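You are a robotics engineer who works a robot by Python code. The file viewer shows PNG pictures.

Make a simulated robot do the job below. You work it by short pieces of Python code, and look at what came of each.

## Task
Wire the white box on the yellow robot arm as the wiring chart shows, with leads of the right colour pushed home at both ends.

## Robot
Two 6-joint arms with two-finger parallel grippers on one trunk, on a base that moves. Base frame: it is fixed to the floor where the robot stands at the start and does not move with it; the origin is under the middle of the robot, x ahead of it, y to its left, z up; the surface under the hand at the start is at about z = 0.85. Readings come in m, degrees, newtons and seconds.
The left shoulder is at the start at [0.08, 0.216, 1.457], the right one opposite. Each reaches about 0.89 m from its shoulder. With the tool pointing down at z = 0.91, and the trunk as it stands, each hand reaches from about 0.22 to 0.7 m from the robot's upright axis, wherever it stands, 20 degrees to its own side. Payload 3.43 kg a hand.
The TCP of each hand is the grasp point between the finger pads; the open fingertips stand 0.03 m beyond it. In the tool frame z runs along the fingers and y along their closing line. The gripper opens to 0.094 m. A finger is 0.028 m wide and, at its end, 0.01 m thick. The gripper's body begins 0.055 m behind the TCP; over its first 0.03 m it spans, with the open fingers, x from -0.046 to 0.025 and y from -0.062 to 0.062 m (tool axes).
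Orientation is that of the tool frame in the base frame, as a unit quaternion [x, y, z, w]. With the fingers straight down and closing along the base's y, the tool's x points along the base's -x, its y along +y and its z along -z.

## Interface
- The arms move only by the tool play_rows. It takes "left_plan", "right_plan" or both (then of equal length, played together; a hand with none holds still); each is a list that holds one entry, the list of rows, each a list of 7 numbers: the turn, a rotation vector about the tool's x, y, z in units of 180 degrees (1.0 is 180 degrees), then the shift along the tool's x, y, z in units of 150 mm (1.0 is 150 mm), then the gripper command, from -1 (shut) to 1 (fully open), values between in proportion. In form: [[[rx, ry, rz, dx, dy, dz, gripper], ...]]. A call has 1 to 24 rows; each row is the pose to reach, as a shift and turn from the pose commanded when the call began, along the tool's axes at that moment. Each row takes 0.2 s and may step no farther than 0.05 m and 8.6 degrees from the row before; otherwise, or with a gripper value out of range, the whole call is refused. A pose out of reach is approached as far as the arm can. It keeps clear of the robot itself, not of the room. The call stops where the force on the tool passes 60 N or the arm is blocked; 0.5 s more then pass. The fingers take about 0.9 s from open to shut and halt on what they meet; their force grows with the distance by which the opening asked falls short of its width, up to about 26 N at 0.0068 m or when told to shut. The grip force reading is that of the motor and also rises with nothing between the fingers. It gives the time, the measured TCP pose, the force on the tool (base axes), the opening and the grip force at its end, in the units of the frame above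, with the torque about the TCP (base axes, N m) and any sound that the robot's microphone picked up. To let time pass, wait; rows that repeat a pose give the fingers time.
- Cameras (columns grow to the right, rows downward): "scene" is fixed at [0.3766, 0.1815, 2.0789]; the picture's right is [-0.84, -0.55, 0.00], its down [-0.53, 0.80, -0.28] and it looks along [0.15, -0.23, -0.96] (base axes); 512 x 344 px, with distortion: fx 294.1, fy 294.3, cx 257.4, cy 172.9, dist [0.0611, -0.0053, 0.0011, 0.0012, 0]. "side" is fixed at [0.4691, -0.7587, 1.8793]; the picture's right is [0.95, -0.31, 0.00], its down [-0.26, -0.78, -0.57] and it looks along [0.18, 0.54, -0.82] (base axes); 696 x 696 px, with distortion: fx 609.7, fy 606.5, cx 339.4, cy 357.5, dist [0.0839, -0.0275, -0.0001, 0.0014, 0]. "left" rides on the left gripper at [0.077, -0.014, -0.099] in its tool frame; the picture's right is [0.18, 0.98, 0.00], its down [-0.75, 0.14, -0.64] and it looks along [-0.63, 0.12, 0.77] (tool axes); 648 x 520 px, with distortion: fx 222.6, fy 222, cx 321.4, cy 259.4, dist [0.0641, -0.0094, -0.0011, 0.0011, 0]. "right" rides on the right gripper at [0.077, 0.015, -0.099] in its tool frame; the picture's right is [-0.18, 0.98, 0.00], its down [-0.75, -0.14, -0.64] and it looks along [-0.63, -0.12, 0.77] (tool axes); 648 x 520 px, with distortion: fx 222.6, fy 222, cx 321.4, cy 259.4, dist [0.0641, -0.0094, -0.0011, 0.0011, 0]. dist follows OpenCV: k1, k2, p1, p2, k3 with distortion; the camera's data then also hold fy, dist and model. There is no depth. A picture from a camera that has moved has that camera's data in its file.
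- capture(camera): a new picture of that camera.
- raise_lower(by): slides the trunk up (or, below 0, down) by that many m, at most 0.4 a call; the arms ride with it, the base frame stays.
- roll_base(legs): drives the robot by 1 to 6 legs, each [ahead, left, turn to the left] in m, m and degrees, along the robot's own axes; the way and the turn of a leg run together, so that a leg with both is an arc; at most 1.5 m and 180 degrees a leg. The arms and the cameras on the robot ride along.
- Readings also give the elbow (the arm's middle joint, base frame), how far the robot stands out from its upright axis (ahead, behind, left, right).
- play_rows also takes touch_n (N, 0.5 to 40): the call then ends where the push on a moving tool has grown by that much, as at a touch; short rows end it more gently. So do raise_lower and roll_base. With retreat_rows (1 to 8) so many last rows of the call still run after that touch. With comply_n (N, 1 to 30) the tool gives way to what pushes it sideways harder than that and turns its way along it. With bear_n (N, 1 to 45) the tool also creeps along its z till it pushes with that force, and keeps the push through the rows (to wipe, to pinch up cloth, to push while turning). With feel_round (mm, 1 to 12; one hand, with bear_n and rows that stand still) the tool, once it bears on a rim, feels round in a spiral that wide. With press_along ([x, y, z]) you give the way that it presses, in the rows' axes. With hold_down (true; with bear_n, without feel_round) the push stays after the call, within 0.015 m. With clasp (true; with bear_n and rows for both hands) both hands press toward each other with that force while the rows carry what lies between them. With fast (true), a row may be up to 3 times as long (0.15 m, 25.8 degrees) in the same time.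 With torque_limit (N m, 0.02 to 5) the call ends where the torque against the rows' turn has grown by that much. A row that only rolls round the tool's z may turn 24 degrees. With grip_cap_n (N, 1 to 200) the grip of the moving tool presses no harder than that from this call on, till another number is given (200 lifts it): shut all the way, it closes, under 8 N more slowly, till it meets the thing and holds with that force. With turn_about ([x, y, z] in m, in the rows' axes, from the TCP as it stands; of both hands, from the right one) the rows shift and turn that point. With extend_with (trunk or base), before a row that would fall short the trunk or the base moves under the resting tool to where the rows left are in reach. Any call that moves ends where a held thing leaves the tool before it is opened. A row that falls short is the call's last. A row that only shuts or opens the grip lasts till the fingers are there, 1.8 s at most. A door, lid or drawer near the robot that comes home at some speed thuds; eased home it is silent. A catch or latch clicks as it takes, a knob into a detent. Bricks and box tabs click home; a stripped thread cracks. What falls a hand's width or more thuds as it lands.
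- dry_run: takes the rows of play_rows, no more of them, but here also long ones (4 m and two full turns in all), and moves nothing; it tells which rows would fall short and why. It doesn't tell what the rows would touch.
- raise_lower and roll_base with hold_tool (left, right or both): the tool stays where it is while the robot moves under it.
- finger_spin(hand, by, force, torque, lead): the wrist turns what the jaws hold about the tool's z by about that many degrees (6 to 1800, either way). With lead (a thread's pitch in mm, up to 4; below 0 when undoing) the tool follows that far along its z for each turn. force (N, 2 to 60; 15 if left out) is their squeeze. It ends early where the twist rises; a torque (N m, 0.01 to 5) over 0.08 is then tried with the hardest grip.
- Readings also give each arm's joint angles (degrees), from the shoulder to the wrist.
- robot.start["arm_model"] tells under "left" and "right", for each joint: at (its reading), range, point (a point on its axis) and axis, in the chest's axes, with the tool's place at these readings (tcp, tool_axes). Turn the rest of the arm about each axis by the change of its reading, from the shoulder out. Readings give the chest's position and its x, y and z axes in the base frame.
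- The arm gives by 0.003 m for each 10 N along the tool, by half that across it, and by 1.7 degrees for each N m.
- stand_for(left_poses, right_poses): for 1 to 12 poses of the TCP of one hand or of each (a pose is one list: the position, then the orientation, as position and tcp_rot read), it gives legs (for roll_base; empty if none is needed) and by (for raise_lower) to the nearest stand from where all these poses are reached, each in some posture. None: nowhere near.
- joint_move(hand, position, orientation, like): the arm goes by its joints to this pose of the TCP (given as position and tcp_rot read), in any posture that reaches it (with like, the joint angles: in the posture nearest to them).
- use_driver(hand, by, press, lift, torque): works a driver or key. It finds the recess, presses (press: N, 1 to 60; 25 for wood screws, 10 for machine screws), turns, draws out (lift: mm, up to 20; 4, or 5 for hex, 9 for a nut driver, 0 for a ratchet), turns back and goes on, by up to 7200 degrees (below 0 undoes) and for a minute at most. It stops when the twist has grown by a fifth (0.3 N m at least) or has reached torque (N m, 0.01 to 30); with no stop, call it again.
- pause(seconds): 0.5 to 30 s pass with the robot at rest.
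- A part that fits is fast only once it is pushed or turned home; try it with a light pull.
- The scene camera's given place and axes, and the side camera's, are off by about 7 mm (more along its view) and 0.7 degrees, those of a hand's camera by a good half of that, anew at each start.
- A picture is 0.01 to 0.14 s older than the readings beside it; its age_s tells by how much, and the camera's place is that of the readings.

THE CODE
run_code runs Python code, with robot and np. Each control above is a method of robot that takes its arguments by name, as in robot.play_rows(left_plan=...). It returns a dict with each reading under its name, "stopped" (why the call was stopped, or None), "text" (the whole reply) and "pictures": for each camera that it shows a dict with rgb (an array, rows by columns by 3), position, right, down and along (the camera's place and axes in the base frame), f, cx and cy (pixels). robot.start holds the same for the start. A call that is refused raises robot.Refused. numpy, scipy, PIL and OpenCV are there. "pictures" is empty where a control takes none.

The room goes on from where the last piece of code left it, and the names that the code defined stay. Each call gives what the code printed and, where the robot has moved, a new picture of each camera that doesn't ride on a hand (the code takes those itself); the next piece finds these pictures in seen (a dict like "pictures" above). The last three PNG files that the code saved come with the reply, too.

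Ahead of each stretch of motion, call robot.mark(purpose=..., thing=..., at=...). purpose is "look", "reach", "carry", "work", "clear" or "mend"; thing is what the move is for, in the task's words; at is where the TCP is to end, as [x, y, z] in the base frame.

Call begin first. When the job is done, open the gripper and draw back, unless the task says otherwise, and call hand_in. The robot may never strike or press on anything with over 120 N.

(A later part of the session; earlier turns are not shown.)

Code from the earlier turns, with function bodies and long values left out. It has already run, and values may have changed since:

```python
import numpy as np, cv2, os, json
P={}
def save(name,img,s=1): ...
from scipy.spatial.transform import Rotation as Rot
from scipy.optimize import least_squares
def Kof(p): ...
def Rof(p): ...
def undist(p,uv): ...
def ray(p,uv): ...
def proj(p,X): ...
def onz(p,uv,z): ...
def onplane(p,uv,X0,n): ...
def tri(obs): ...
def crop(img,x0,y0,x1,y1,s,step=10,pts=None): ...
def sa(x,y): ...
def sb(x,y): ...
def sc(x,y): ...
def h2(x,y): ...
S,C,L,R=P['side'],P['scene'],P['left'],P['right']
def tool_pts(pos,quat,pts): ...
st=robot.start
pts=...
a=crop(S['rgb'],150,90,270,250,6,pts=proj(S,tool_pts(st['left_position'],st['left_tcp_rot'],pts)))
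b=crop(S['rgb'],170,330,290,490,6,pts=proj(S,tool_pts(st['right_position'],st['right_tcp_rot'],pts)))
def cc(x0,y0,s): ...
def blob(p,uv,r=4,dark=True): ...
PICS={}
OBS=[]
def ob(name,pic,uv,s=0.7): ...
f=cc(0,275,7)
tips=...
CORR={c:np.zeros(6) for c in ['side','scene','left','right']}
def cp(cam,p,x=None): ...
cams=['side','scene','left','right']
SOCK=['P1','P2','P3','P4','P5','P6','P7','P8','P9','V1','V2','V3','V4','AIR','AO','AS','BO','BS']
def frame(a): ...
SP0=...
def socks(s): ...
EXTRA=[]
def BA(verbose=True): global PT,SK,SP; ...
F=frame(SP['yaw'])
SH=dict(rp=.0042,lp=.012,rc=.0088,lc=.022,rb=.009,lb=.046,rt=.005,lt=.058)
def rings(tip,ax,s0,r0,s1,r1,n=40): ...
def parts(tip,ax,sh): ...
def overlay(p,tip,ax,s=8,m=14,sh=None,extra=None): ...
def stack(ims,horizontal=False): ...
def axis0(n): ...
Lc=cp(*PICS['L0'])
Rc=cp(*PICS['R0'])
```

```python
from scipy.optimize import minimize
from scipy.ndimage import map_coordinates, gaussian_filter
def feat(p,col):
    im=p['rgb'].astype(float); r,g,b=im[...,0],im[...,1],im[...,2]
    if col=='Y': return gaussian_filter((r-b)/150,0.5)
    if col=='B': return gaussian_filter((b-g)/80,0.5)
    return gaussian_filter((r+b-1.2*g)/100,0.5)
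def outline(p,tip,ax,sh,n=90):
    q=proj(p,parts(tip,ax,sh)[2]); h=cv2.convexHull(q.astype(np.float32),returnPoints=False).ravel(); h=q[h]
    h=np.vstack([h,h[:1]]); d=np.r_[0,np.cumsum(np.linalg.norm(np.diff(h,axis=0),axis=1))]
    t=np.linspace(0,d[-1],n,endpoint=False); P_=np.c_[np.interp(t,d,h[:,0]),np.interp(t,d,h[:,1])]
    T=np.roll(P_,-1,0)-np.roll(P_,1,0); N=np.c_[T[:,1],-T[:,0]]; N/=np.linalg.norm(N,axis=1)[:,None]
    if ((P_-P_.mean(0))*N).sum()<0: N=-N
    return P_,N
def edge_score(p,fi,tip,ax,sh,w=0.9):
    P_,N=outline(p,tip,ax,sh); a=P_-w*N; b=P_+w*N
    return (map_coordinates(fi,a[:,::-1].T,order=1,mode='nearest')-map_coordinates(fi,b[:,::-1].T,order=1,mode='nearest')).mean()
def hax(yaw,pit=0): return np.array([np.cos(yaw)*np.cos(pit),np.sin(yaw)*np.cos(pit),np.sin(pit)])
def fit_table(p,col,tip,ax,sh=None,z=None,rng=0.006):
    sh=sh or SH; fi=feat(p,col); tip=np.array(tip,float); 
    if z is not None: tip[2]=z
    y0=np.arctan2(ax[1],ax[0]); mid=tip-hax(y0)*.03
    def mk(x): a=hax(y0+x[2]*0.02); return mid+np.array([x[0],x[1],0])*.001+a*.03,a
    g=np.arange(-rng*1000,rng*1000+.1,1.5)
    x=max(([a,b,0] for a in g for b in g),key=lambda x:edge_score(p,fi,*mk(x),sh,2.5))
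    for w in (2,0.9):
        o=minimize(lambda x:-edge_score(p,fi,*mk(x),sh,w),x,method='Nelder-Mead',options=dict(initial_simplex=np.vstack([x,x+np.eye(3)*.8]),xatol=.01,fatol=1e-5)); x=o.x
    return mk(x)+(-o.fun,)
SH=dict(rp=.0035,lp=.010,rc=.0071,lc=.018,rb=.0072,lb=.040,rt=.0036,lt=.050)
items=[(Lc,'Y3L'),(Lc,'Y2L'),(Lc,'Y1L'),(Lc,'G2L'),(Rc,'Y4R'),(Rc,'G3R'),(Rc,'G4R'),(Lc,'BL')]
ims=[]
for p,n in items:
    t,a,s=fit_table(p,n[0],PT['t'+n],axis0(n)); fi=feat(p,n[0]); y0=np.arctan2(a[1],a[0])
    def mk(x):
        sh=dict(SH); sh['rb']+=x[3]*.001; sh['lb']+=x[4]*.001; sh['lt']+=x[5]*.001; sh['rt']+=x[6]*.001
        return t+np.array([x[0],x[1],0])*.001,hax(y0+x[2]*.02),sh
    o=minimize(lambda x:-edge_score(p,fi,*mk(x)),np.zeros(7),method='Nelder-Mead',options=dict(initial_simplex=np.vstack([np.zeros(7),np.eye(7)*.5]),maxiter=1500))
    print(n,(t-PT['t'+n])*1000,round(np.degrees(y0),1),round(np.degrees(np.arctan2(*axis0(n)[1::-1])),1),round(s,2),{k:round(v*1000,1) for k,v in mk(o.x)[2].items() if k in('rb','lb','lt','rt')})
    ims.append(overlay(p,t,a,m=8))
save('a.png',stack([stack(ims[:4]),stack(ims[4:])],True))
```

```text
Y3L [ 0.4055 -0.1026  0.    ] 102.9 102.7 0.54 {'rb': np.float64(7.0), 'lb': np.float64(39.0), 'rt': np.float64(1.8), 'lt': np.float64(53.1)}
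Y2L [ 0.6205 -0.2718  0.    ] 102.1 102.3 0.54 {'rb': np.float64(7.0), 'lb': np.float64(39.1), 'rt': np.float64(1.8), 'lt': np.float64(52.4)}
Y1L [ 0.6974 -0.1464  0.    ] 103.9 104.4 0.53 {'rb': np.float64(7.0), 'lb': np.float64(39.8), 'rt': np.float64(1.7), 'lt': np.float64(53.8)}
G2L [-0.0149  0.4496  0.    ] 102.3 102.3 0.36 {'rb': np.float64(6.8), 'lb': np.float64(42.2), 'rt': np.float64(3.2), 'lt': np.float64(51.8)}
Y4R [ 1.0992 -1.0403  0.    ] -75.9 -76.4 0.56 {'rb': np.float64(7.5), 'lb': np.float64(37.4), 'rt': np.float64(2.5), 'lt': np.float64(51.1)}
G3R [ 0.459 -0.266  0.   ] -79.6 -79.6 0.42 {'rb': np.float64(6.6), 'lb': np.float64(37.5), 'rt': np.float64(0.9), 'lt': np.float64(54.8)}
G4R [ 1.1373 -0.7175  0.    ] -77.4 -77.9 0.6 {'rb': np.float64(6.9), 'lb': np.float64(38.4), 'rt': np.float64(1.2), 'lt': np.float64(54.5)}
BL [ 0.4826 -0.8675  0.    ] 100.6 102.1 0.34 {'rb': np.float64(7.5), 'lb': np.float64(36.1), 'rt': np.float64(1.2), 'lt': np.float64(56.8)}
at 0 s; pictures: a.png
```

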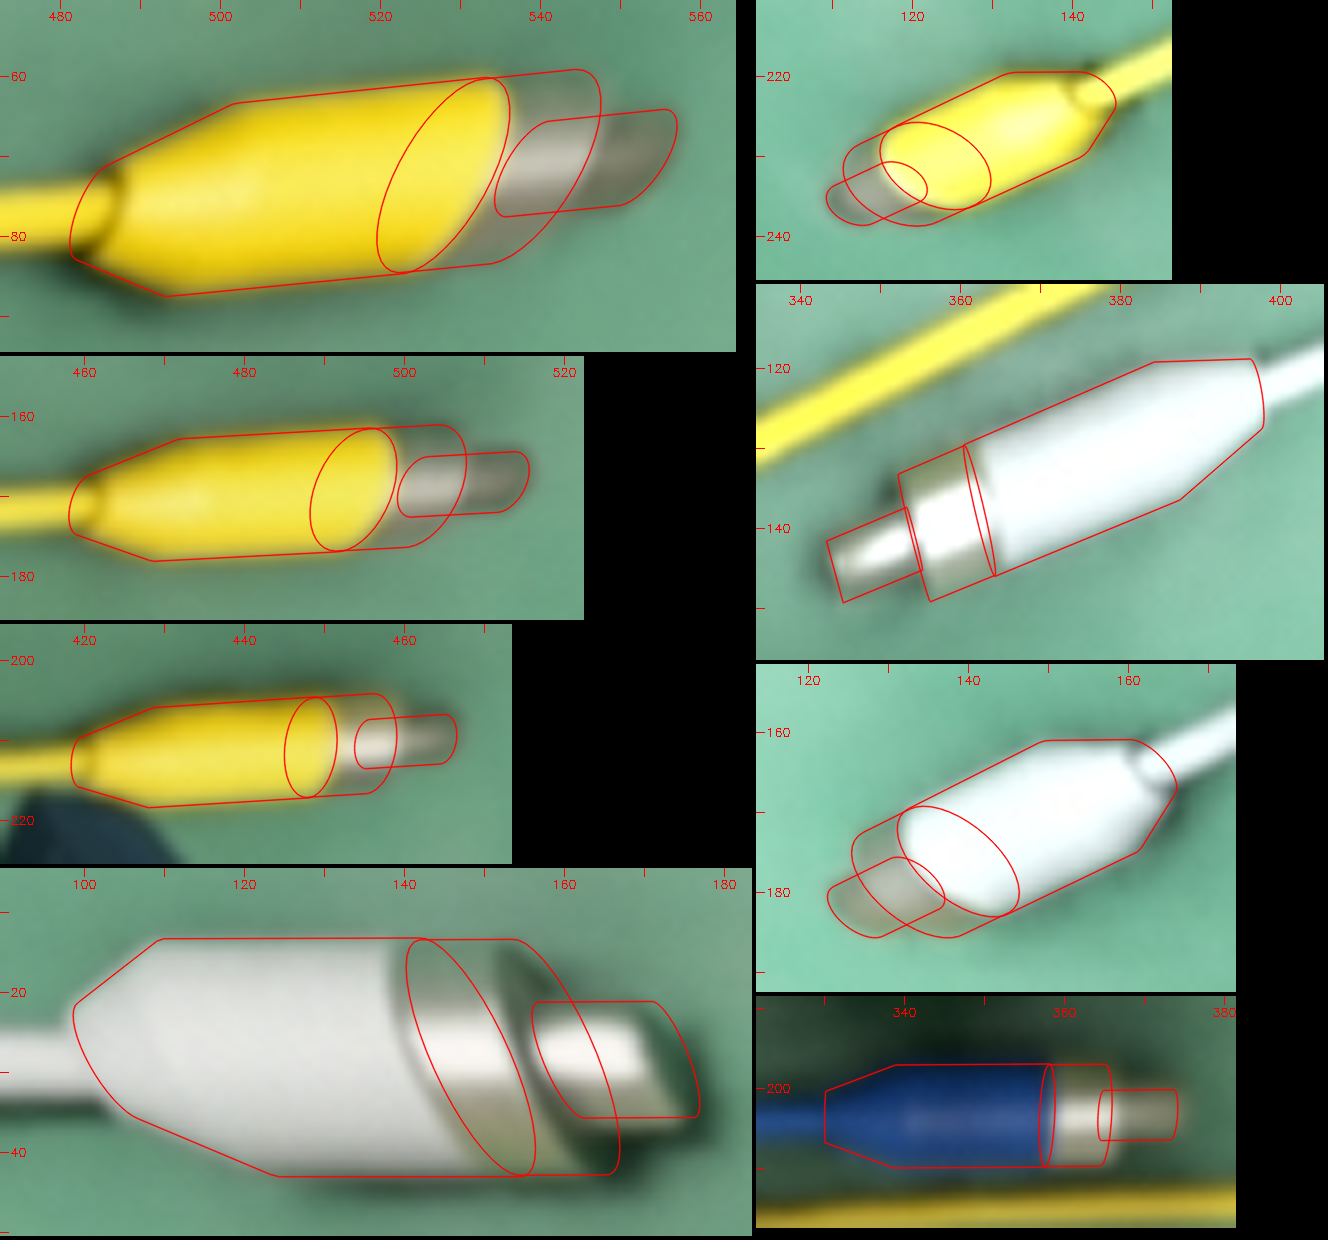

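```python
SH=dict(rp=.0035,lp=.010,rc=.0070,lc=.018,rb=.0070,lb=.039,rt=.0036,lt=.049)
AM=robot.start['arm_model']; JI=[0,1,3,4,5,6]
def fk(h,q,pts=False):
    m=AM[h]; Rm=np.eye(3); t=np.zeros(3); out=[]
    for j,qj in zip(JI,q):
        a=np.array(m['axis'][j]); a/=np.linalg.norm(a); p=np.array(m['point'][j]); out.append(Rm@p+t)
        Rj=Rot.from_rotvec(a*np.radians(qj-m['at'][j])).as_matrix(); t=t+Rm@(p-Rj@p); Rm=Rm@Rj
    r=(Rm@np.array(m['tcp'])+t,Rm@np.array(m['tool_axes']).T)
    return r+(out,) if pts else r
def ik(h,pos,Rm,q0=None):
    m=AM[h]; lo=np.array([m['range'][j][0] for j in JI]); hi=np.array([m['range'][j][1] for j in JI])
    q0=np.array([m['at'][j] for j in JI]) if q0 is None else np.array(q0)
    def res(q):
        p,R_=fk(h,q); return np.r_[(p-pos)*1000,Rot.from_matrix(R_.T@Rm).as_rotvec()*300]
    o=least_squares(res,np.clip(q0,lo+.5,hi-.5),bounds=(lo,hi),max_nfev=60)
    return o.x,np.linalg.norm(o.fun),np.minimum(o.x-lo,hi-o.x).min()
TH=np.radians(25)
def toolR(yaw,th=None):
    th=TH if th is None else th; a=hax(yaw); up=np.array([0,0,1.])
    z=a*np.sin(th)-up*np.cos(th); x=-a*np.cos(th)-up*np.sin(th); return np.array([x,np.cross(z,x),z]).T
def gpose(tip,yaw,back=.038,up=.027,th=None): return np.array(tip)-hax(yaw)*back+[0,0,up],toolR(yaw,th)
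def yawof(a): return np.arctan2(a[1],a[0])
def test(bu,bv,hd,zs,verbose=False):
    Fb=frame(np.radians(hd)); o=np.array([bu,bv,0])@F+[0,0,zs]; out={}
    L_=[('left','t'+n+'L') for n in ['Y1','B','Y2','Y3','G1','G2','G3','Y4','G4']]+[('right','t'+n+'R') for n in ['Y1','B','Y2','Y3','G1','G2','G3','Y4','G4']]+[('left',n) for n in ['P1','P2','P8','P9']]+[('right',n) for n in ['V1','V4','AIR','AO','BS']]
    for h,n in L_:
        if n[0]=='t': p,Rm=gpose(PT[n],yawof(axis0(n[1:])))
        else: p,Rm=gpose(SK[n]+F[0]*.01,SP['yaw'])
        q,e,mg=ik(h,Fb@(p-o),Fb@Rm); out[n]=(e,mg)
        if verbose: print(n,q.round(0),round(e,1),round(mg,0),'elbow',(F@(fk(h,q,True)[2][2]@Fb+o)).round(2))
    return out
for bu in (0,0.04,0.08):
  for zs in (1.46,1.40,1.34,1.28):
    r=test(bu,-.17,12.75,zs); print(bu,zs,[n for n,(e,mg) in r.items() if e>1 or mg<5])
print(Rof(L).T@(np.array(st['left_position'])-L['position']))
print('base edge',[ (F@onz(cp(*PICS['S0']),uv,z)).round(3) for uv in [(186,520),(175,470),(150,610),(60,626)] for z in (.25,)])
```

```text
0 1.46 ['tY1L', 'tY1R']
0 1.4 ['tG1L', 'tG4L', 'tY1R', 'tG3R']
0 1.34 ['tG1L', 'tG2L', 'tG4L', 'tG3R']
0 1.28 ['tG1L', 'tG2L', 'tG3L', 'tY4L', 'tG4L', 'tG2R', 'tG3R', 'tY4R', 'tG4R']
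0.04 1.46 ['tY1R']
0.04 1.4 ['tG1L', 'tG4L', 'tG3R']
0.04 1.34 ['tG1L', 'tG2L', 'tG4L', 'tG3R']
0.04 1.28 ['tBL', 'tY3L', 'tG1L', 'tG2L', 'tG3L', 'tY4L', 'tG4L', 'tBR', 'tG2R', 'tG3R', 'tG4R', 'P2', 'P8']
0.08 1.46 []
0.08 1.4 ['tG1L', 'tG2L', 'tG4L', 'tG3R']
0.08 1.34 ['tG1L', 'tG2L', 'tG4L', 'tG3R']
0.08 1.28 ['tBL', 'tY3L', 'tG1L', 'tG2L', 'tG3L', 'tG4L', 'tBR', 'tG1R', 'tG2R', 'tG3R', 'tG4R', 'P2', 'P8']
[-0.0009 -0.0028  0.1273]
base edge [array([ 0.221, -0.131,  0.25 ]), array([0.252, 0.021, 0.25 ]), array([ 0.057, -0.296,  0.25 ]), array([-0.14 , -0.215,  0.25 ])]
at 0 s; pictures: none, as the robot has not moved
```

```python
r=test(.06,-.19,12.75,1.45,True)
g=(np.clip((S['rgb']/255.)**0.5,0,1)*255).astype(np.uint8)
save('a.png',crop(g,0,400,696,696,2,20))
g=(np.clip((C['rgb']/255.)**0.6,0,1)*255).astype(np.uint8)
save('b.png',crop(g,230,90,512,344,4,20))
for h,p in (('left',L),('right',R)):
    Rt=Rot.from_quat(st[h+'_tcp_rot']).as_matrix()
    print(h,Rt.T@(p['position']-np.array(st[h+'_position'])),'\n',(Rt.T@Rof(p)).T)
print(robot.start['text'])
```

```text
tY1L [ 13.  30.  51. -25. -77.  83.] 0.0 38.0 elbow [0.35 0.08 1.16]
tBL [  2.  23.  62. -25. -85.  90.] 0.0 30.0 elbow [0.32 0.03 1.13]
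tY2L [ 18.  22.  64. -24. -79.  75.] 0.0 36.0 elbow [0.3  0.08 1.13]
tY3L [ 20.   9.  82. -24. -83.  71.] 0.0 32.0 elbow [0.23 0.06 1.1 ]
tG1L [ -18.   -5.   98.  -22. -105.  116.] 0.0 10.0 elbow [0.15 0.02 1.09]
tG2L [ -23.    4.   89.  -24. -102.  109.] 0.0 13.0 elbow [0.19 0.   1.09]
tG3L [ 29. -11. 104. -22. -80.  60.] 0.0 35.0 elbow [0.11 0.01 1.09]
tY4L [ 37. -16. 108. -20. -78.  56.] 0.0 37.0 elbow [ 0.09 -0.01  1.09]
tG4L [ -26.  -24.  115.  -23. -101.  113.] 0.0 14.0 elbow [0.04 0.08 1.1 ]
tY1R [ 17.  39.  35. -26. -68.  80.] 0.0 33.0 elbow [ 0.39 -0.48  1.19]
tBR [  0.  22.  64. -25. -86.  92.] 0.0 29.0 elbow [ 0.31 -0.41  1.13]
tY2R [ 16.  20.  67. -24. -81.  77.] 0.0 34.0 elbow [ 0.29 -0.45  1.12]
tY3R [ 20.   9.  83. -24. -83.  71.] 0.0 32.0 elbow [ 0.23 -0.44  1.1 ]
tG1R [  7.   6.  86. -24. -84.  72.] 0.0 31.0 elbow [ 0.21 -0.42  1.09]
tG2R [ 17.   1.  92. -24. -86.  74.] 0.0 29.0 elbow [ 0.18 -0.42  1.09]
tG3R [ -37.  -10.  103.  -20. -109.  125.] 0.0 6.0 elbow [ 0.12 -0.42  1.09]
tY4R [ 31. -17. 109. -22. -80.  60.] 0.0 35.0 elbow [ 0.08 -0.37  1.09]
tG4R [ 16. -27. 116. -24. -83.  77.] 0.0 31.0 elbow [ 0.01 -0.37  1.11]
P1 [ 22.  20.  80.   9. -76. -22.] 0.0 39.0 elbow [0.28 0.08 1.12]
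P2 [ 19.  20.  91.   8. -87. -18.] 0.0 28.0 elbow [0.29 0.08 1.12]
P8 [  5.  16.  96.   2. -87.  -4.] 0.0 28.0 elbow [0.27 0.04 1.11]
P9 [  2.  14.  88.   1. -77.  -2.] 0.0 38.0 elbow [0.26 0.03 1.11]
V1 [-40.  39.  50. -17. -70.  43.] 0.0 45.0 elbow [ 0.34 -0.24  1.19]
V4 [-30.  26.  73. -13. -77.  30.] 0.0 38.0 elbow [ 0.3  -0.31  1.14]
AIR [-21.  19.  83.  -9. -79.  21.] 0.0 36.0 elbow [ 0.28 -0.35  1.12]
AO [ -3.  14.  90.  -1. -80.   3.] 0.0 35.0 elbow [ 0.27 -0.4   1.11]
BS [ 15.  17.  87.   7. -79. -15.] 0.0 36.0 elbow [ 0.28 -0.44  1.11]
left [ 0.0784 -0.014  -0.0993] 
 [[ 0.1857  0.9826 -0.0007]
 [-0.7527  0.1418 -0.6429]
 [-0.6316  0.1199  0.766 ]]
right [ 0.0757  0.0141 -0.1004] 
 [[-0.1849  0.9828  0.0012]
 [-0.7525 -0.1408 -0.6434]
 [-0.6321 -0.1199  0.7656]]
t: 0.0
left_position: [0.5488, 0.2389, 0.9995]
left_tcp_rot: [0.0, 1.0, 0.0, 0.0]
left_force: [0.6, 0.7, 0.9]
left_moment: [-0.01, 0.02, -0.01]
left_opening: 0.0939
left_gripper_force: 0.0
left_joint angles: [2.8, 19.9, 0.0, 90.6, 0.0, -110.5, -2.8]
left_elbow: [0.2384, 0.2215, 1.1285]
right_position: [0.4562, -0.2896, 0.9979]
right_tcp_rot: [0.0, 1.0, 0.0, 0.001]
right_force: [-0.6, 0.2, 0.6]
right_moment: [-0.01, -0.01, 0.0]
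right_opening: 0.094
right_gripper_force: 0.0
right_joint angles: [11.2, 7.0, 0.0, 108.4, 0.0, -115.2, -11.2]
right_elbow: [0.157, -0.2285, 1.1007]
trunk travel left (down, up): [-0.788, 0.052]
robot x, y, heading: [0.0018, -0.0027, -0.0]
stands out: [0.594, 0.332, 0.304, 0.352]
chest position: [-0.0004, -0.0, 1.4567]
chest axes: [[1.0, 0.0, -0.0002], [0.0, 1.0, 0.0], [0.0002, 0.0, 1.0]]
at 0 s; pictures: a.png, b.png
```

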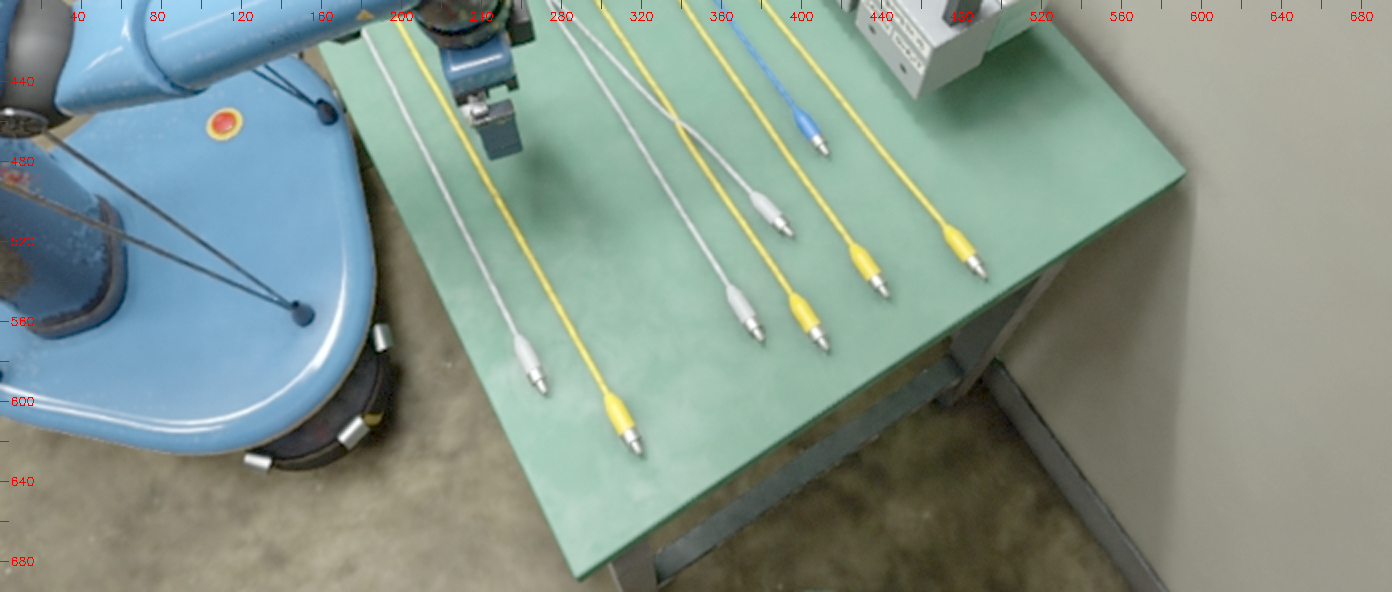

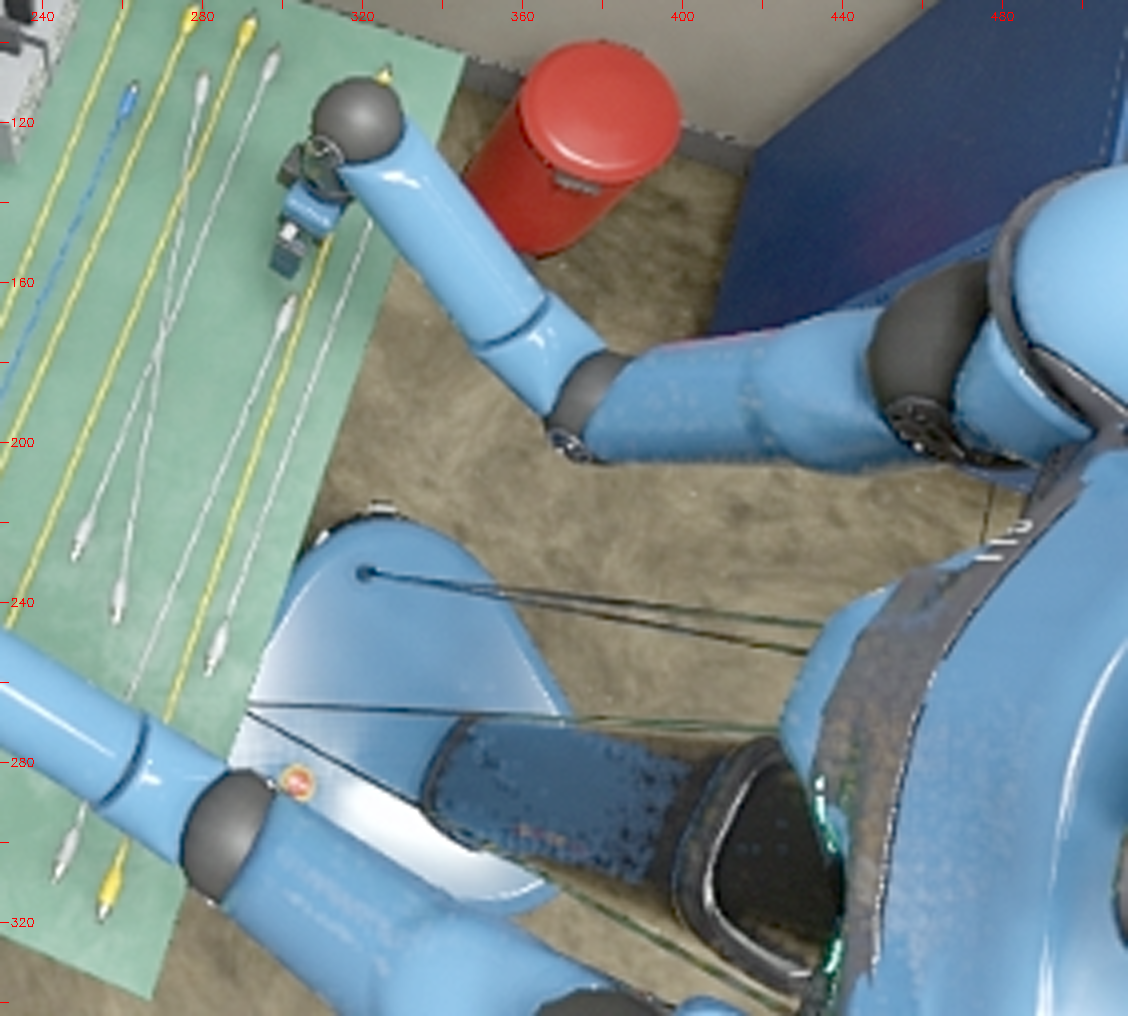

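```python
MOUNT={'left':(np.array([.077,-.014,-.099]),None),'right':(np.array([.077,.0145,-.099]),None)}
def incam(h,p,pos,quat,corr=True):
    Rt=Rot.from_quat(quat).as_matrix(); q=dict(p); q['position']=MOUNT[h][0]; q['right'],q['down'],q['along']=(Rt.T@Rof(p)).T
    return cp(h,q) if corr else q
Lt=incam('left',L,None,st['left_tcp_rot']); Rt_=incam('right',R,None,st['right_tcp_rot'])
for nm,uv in [('rail a',(375,572)),('rail b',(1050,650)),('rail c',(290,720)),('rail d',(1145,795)),('blue l',(240,810)),('blue r',(1170,850)),('blue l2',(100,1030)),('blue r2',(1290,1020))]:
    print(nm,onplane(Lt,h2(*uv),[.025,0,0],np.array([1,0,0.])))
for nm,uv in [('tip l in',(517,378)),('tip l out',(480,380)),('tip r in',(830,435)),('tip r out',(860,440))]:
    print(nm,onplane(Lt,h2(*uv),[.014,0,0],np.array([1,0,0.])))
def boxpts(x0,x1,y0,y1,z0,z1): return np.array([[x,y,z] for x in(x0,x1) for y in(y0,y1) for z in(z0,z1)])
Sc=cp(*PICS['S0']); Cc=cp(*PICS['C0'])
def tw(h,pts): return tool_pts(st[h+'_position'],st[h+'_tcp_rot'],pts)
pts=np.vstack([boxpts(-.046,-.046,-.02,.02,-.12,-.08),boxpts(-.025,.025,-.05,-.05,-.055,-.055),boxpts(-.014,.014,-.057,-.057,.03,.03)])
a=crop(S['rgb'],150,130,270,250,8,pts=proj(Sc,tw('left',np.vstack([pts,[[.077,-.014,-.099]]]))))
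b=crop(S['rgb'],170,370,290,490,8,pts=proj(Sc,tw('right',np.vstack([pts,[[.077,.014,-.099]]]))))
save('a.png',np.hstack([a,b]))
pts=np.vstack([boxpts(-.014,.014,-.047,-.047,.03,0),boxpts(-.014,.014,.047,.047,.03,0),boxpts(.014,.014,-.057,.057,.03,.03)])
save('b.png',stack([crop(L['rgb'],170,170,500,330,4,pts=proj(Lt,pts)),crop(R['rgb'],150,170,500,330,4,pts=proj(Rt_,pts))]))
```

```text
rail a [ 0.025  -0.0432 -0.0564]
rail b [ 0.025   0.054  -0.0553]
rail c [ 0.025  -0.0422 -0.0753]
rail d [ 0.025   0.0504 -0.0748]
blue l [ 0.025  -0.0416 -0.0825]
blue r [ 0.025   0.048  -0.0801]
blue l2 [ 0.025  -0.0417 -0.094 ]
blue r2 [ 0.025   0.0471 -0.0919]
tip l in [ 0.014  -0.0443  0.0316]
tip l out [ 0.014  -0.0532  0.026 ]
tip r in [0.014  0.0532 0.0294]
tip r out [0.014  0.0631 0.0293]
at 0 s; pictures: a.png, b.png
```

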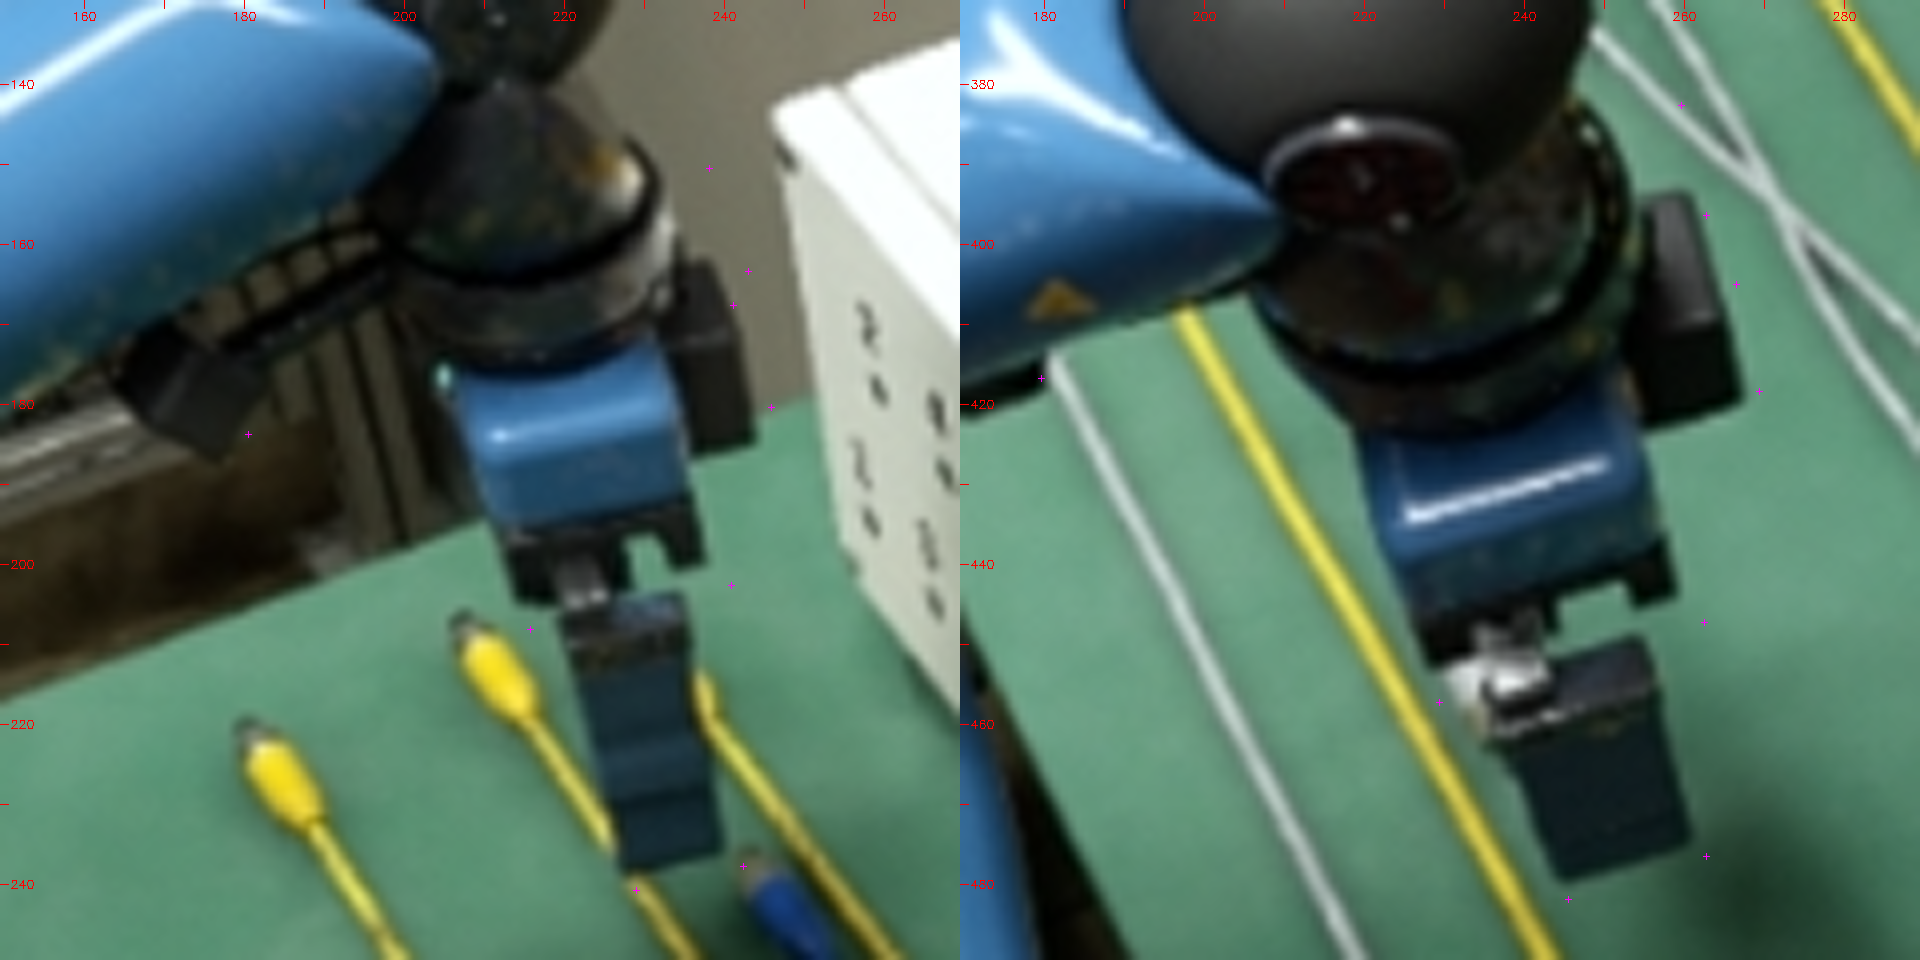

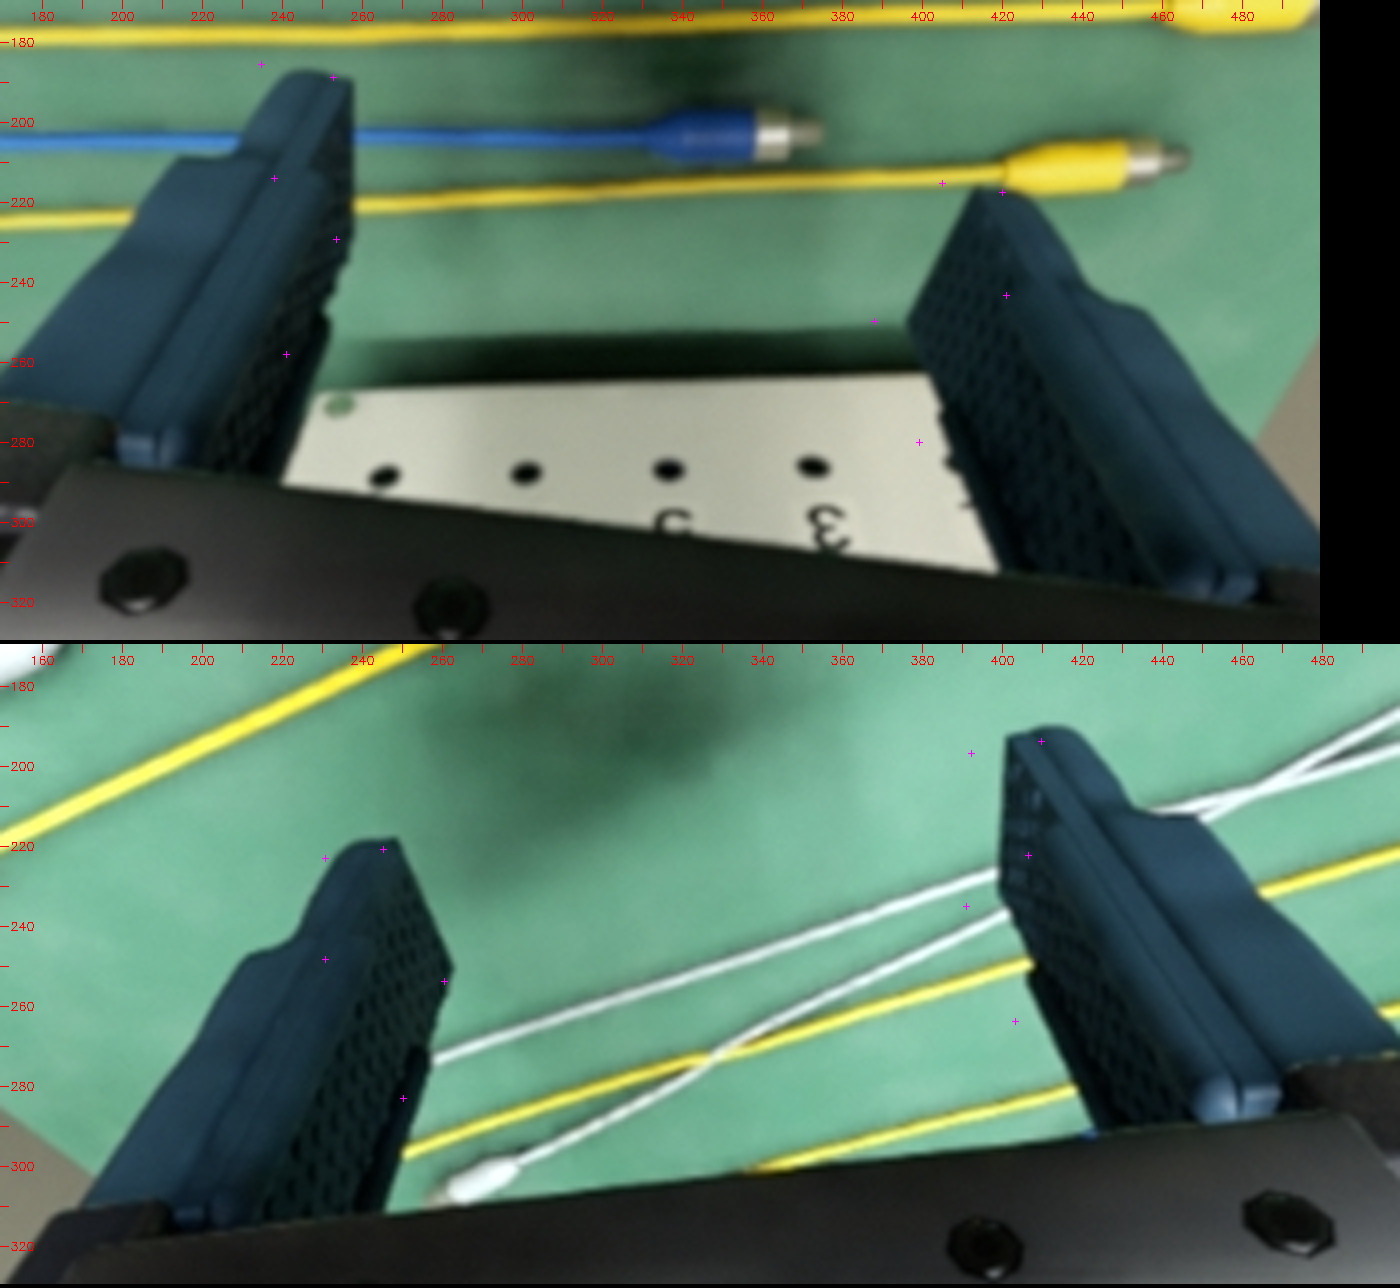

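```python
TH=np.radians(22)
d=np.array([.055,-.19,0])@F; a=SP['yaw']; leg=frame(a/2)@d/(np.sin(a/2)/(a/2))
print(leg)
robot.mark(purpose='reach',thing='yellow lead',at=list(d+np.array(st['right_position'])@frame(a)))
r=robot.roll_base(legs=[[float(leg[0]),float(leg[1]),float(np.degrees(a))]])
print(r['text']); last=r
READ={'L0':('left',st),'R0':('right',st)}
def cap(c): return robot.capture(camera=c)
rl=cap('left'); rr=cap('right'); print(rl['text'])
PICS['L1']=('left',rl['pictures']['left']); PICS['R1']=('right',rr['pictures']['right'])
save('a.png',rl['pictures']['left']['rgb'],2); save('b.png',rr['pictures']['right']['rgb'],2)
for h,p in (('left',PICS['L1'][1]),('right',PICS['R1'][1])):
    Rt=Rot.from_quat(r[h+'_tcp_rot']).as_matrix()
    print(h,Rt.T@(p['position']-np.array(r[h+'_position'])),'\n',(Rt.T@Rof(p)).T)
```

```text
[ 0.0759 -0.1831  0.    ]
t: 1.8
left_position: [0.5771, 0.1839, 0.9996]
left_tcp_rot: [-0.112, 0.994, -0.002, 0.0]
left_force: [-0.6, -0.2, 0.1]
left_moment: [0.02, -0.03, 0.0]
left_opening: 0.0939
left_gripper_force: 0.0
left_joint angles: [2.8, 20.0, 0.0, 90.4, 0.0, -110.4, -2.8]
left_elbow: [0.2785, 0.0976, 1.1284]
right_position: [0.6043, -0.3531, 1.0005]
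right_tcp_rot: [-0.112, 0.994, -0.002, 0.003]
right_force: [-0.5, -0.4, 0.4]
right_moment: [-0.06, -0.03, -0.01]
right_opening: 0.094
right_gripper_force: 0.1
right_joint angles: [11.2, 7.0, 0.0, 108.4, 0.0, -115.2, -11.2]
right_elbow: [0.303, -0.3642, 1.1017]
trunk travel left (down, up): [-0.788, 0.052]
robot x, y, heading: [0.0951, -0.1742, 12.5]
stands out: [0.594, 0.387, 0.318, 0.36]
chest position: [0.0934, -0.1688, 1.4563]
chest axes: [[0.9752, 0.2213, 0.0009], [-0.2213, 0.9752, -0.0028], [-0.0015, 0.0025, 1.0]]
taken
left [ 0.078  -0.014  -0.0994] 
 [[ 0.1837  0.983  -0.0014]
 [-0.7525  0.1397 -0.6436]
 [-0.6324  0.1193  0.7654]]
right [ 0.0757  0.015  -0.0974] 
 [[-0.1863  0.9825  0.0002]
 [-0.755  -0.143  -0.6399]
 [-0.6287 -0.1194  0.7684]]
at 2 s; pictures: scene, side, a.png, b.png
```

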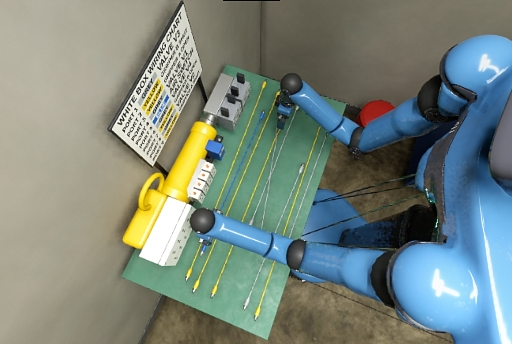

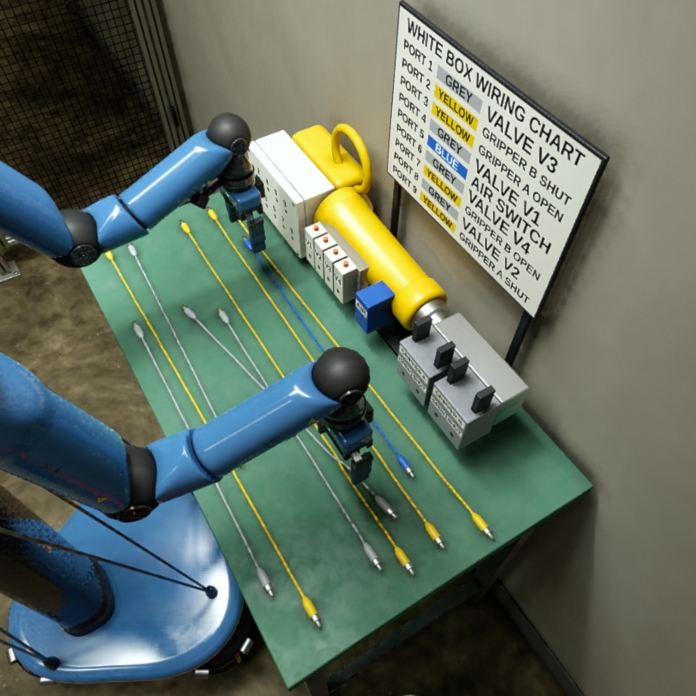

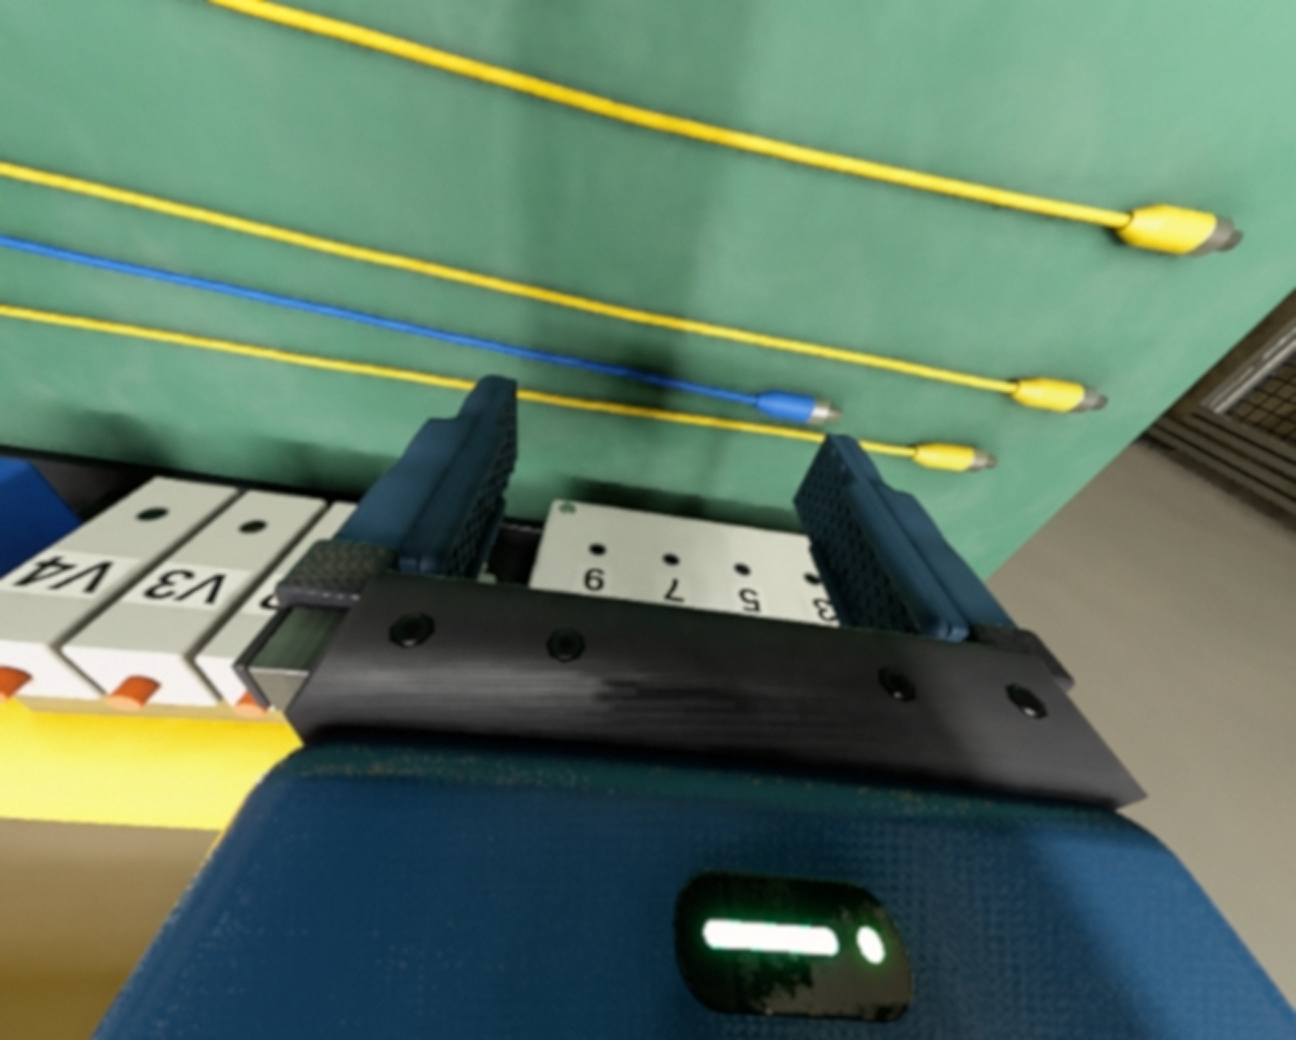

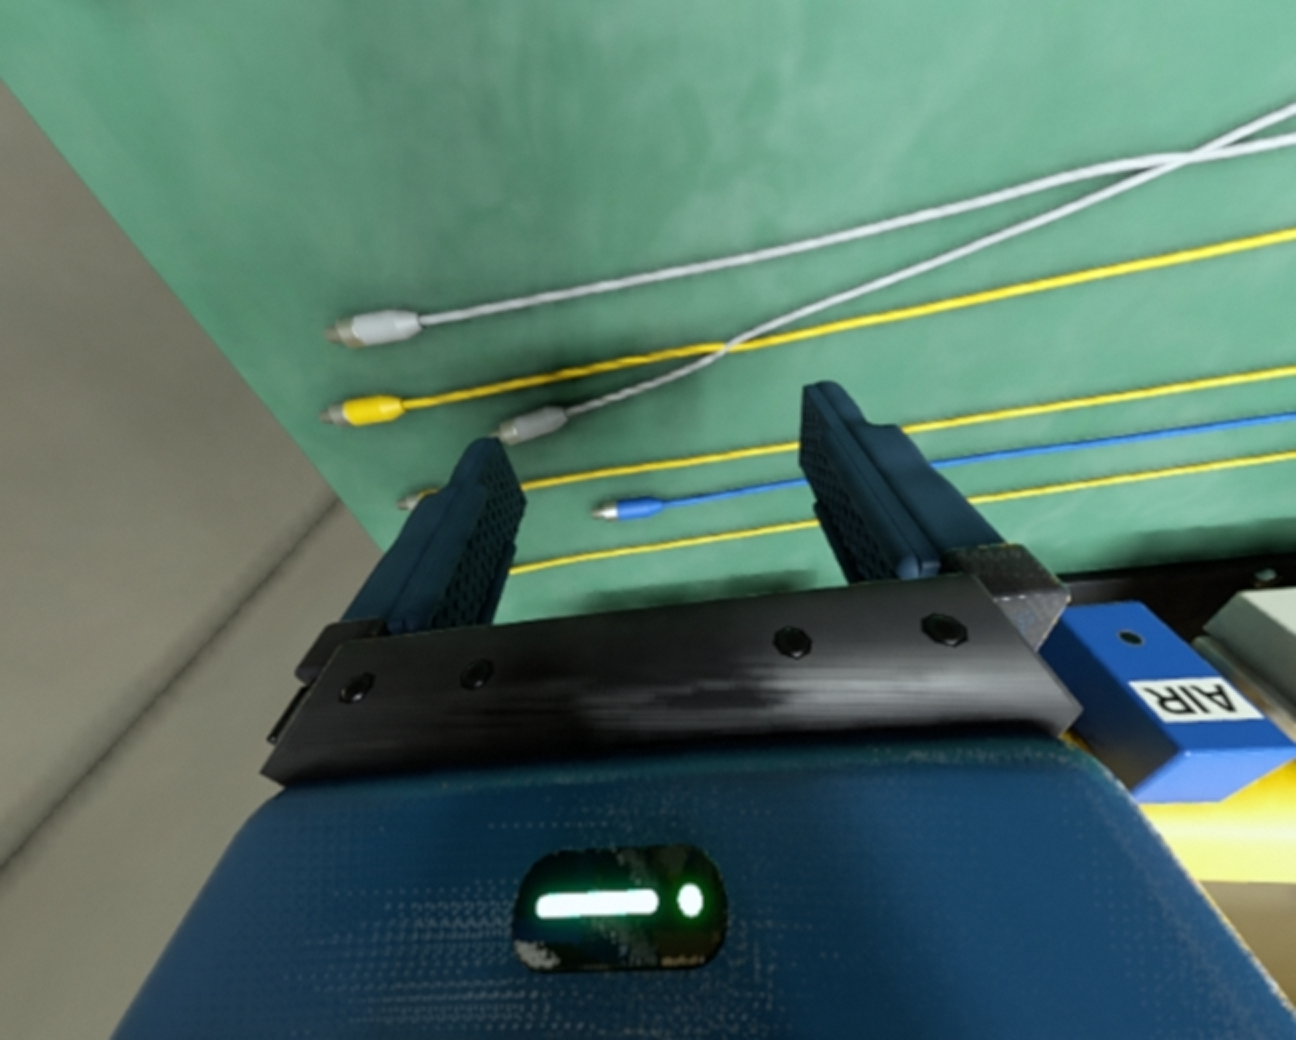

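```python
def mountR(sg):
    a=np.radians(10.72)*sg; b=np.radians(40)
    right=np.array([np.sin(a),np.cos(a),0]); along=np.array([-np.sin(b)*np.cos(a),np.sin(b)*np.sin(a),np.cos(b)])
    return np.array([right,np.cross(along,right),along]).T
MOUNT={'left':(np.array([.077,-.0144,-.0991]),mountR(1)),'right':(np.array([.077,.0146,-.0991]),mountR(-1))}
def tool_from(h,p):
    Rt=Rof(p)@MOUNT[h][1].T; return np.array(p['position'])-Rt@MOUNT[h][0],Rt
def fkw(h,r):
    q=[r[h+'_joint angles'][j] for j in JI]; p,Rm=fk(h,q); A=np.array(r['chest axes']).T
    return np.array(r['chest position'])+A@p,A@Rm
for k,h,rd in [('L0','left',st),('R0','right',st),('L1','left',r),('R1','right',r)]:
    t,Rt=tool_from(h,PICS[k][1]); print(k,t,Rot.from_matrix(Rt).as_quat(),'read',rd[h+'_position'],rd[h+'_tcp_rot'],'fk',fkw(h,rd)[0])
def toolcam(h,x=None):
    q=dict(PICS['L0' if h=='left' else 'R0'][1]); q['position']=MOUNT[h][0]; q['right'],q['down'],q['along']=MOUNT[h][1].T
    return cp(h,q,x)
L1=PICS['L1'][1];R1=PICS['R1'][1]
ims=[crop(L1['rgb'],235,180,275,240,12),crop(L1['rgb'],385,205,425,265,12),crop(R1['rgb'],235,208,275,268,12),crop(R1['rgb'],385,182,425,242,12)]
save('a.png',stack([(np.clip((i/255.)**.7,0,1)*255).astype(np.uint8) for i in ims],True))
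```

```text
L0 [0.5474 0.2393 0.9997] [ 0.0002  1.      0.0004 -0.    ] read [0.5488, 0.2389, 0.9995] [0.0, 1.0, 0.0, 0.0] fk [0.5473 0.2385 1.0003]
R0 [ 0.4576 -0.2901  0.9992] [-0.0006  1.     -0.0007  0.0013] read [0.4562, -0.2896, 0.9979] [0.0, 1.0, 0.0, 0.001] fk [ 0.4563 -0.2903  0.9995]
L1 [0.5761 0.1841 1.    ] [-0.1108  0.9938 -0.0012  0.0003] read [0.5771, 0.1839, 0.9996] [-0.112, 0.994, -0.002, 0.0] fk [0.5762 0.1841 0.9996]
R1 [ 0.6051 -0.3525  0.9985] [-0.1118  0.9937 -0.002   0.0011] read [0.6043, -0.3531, 1.0005] [-0.112, 0.994, -0.002, 0.003] fk [ 0.6038 -0.352   1.0004]
at 2 s; pictures: a.png
```

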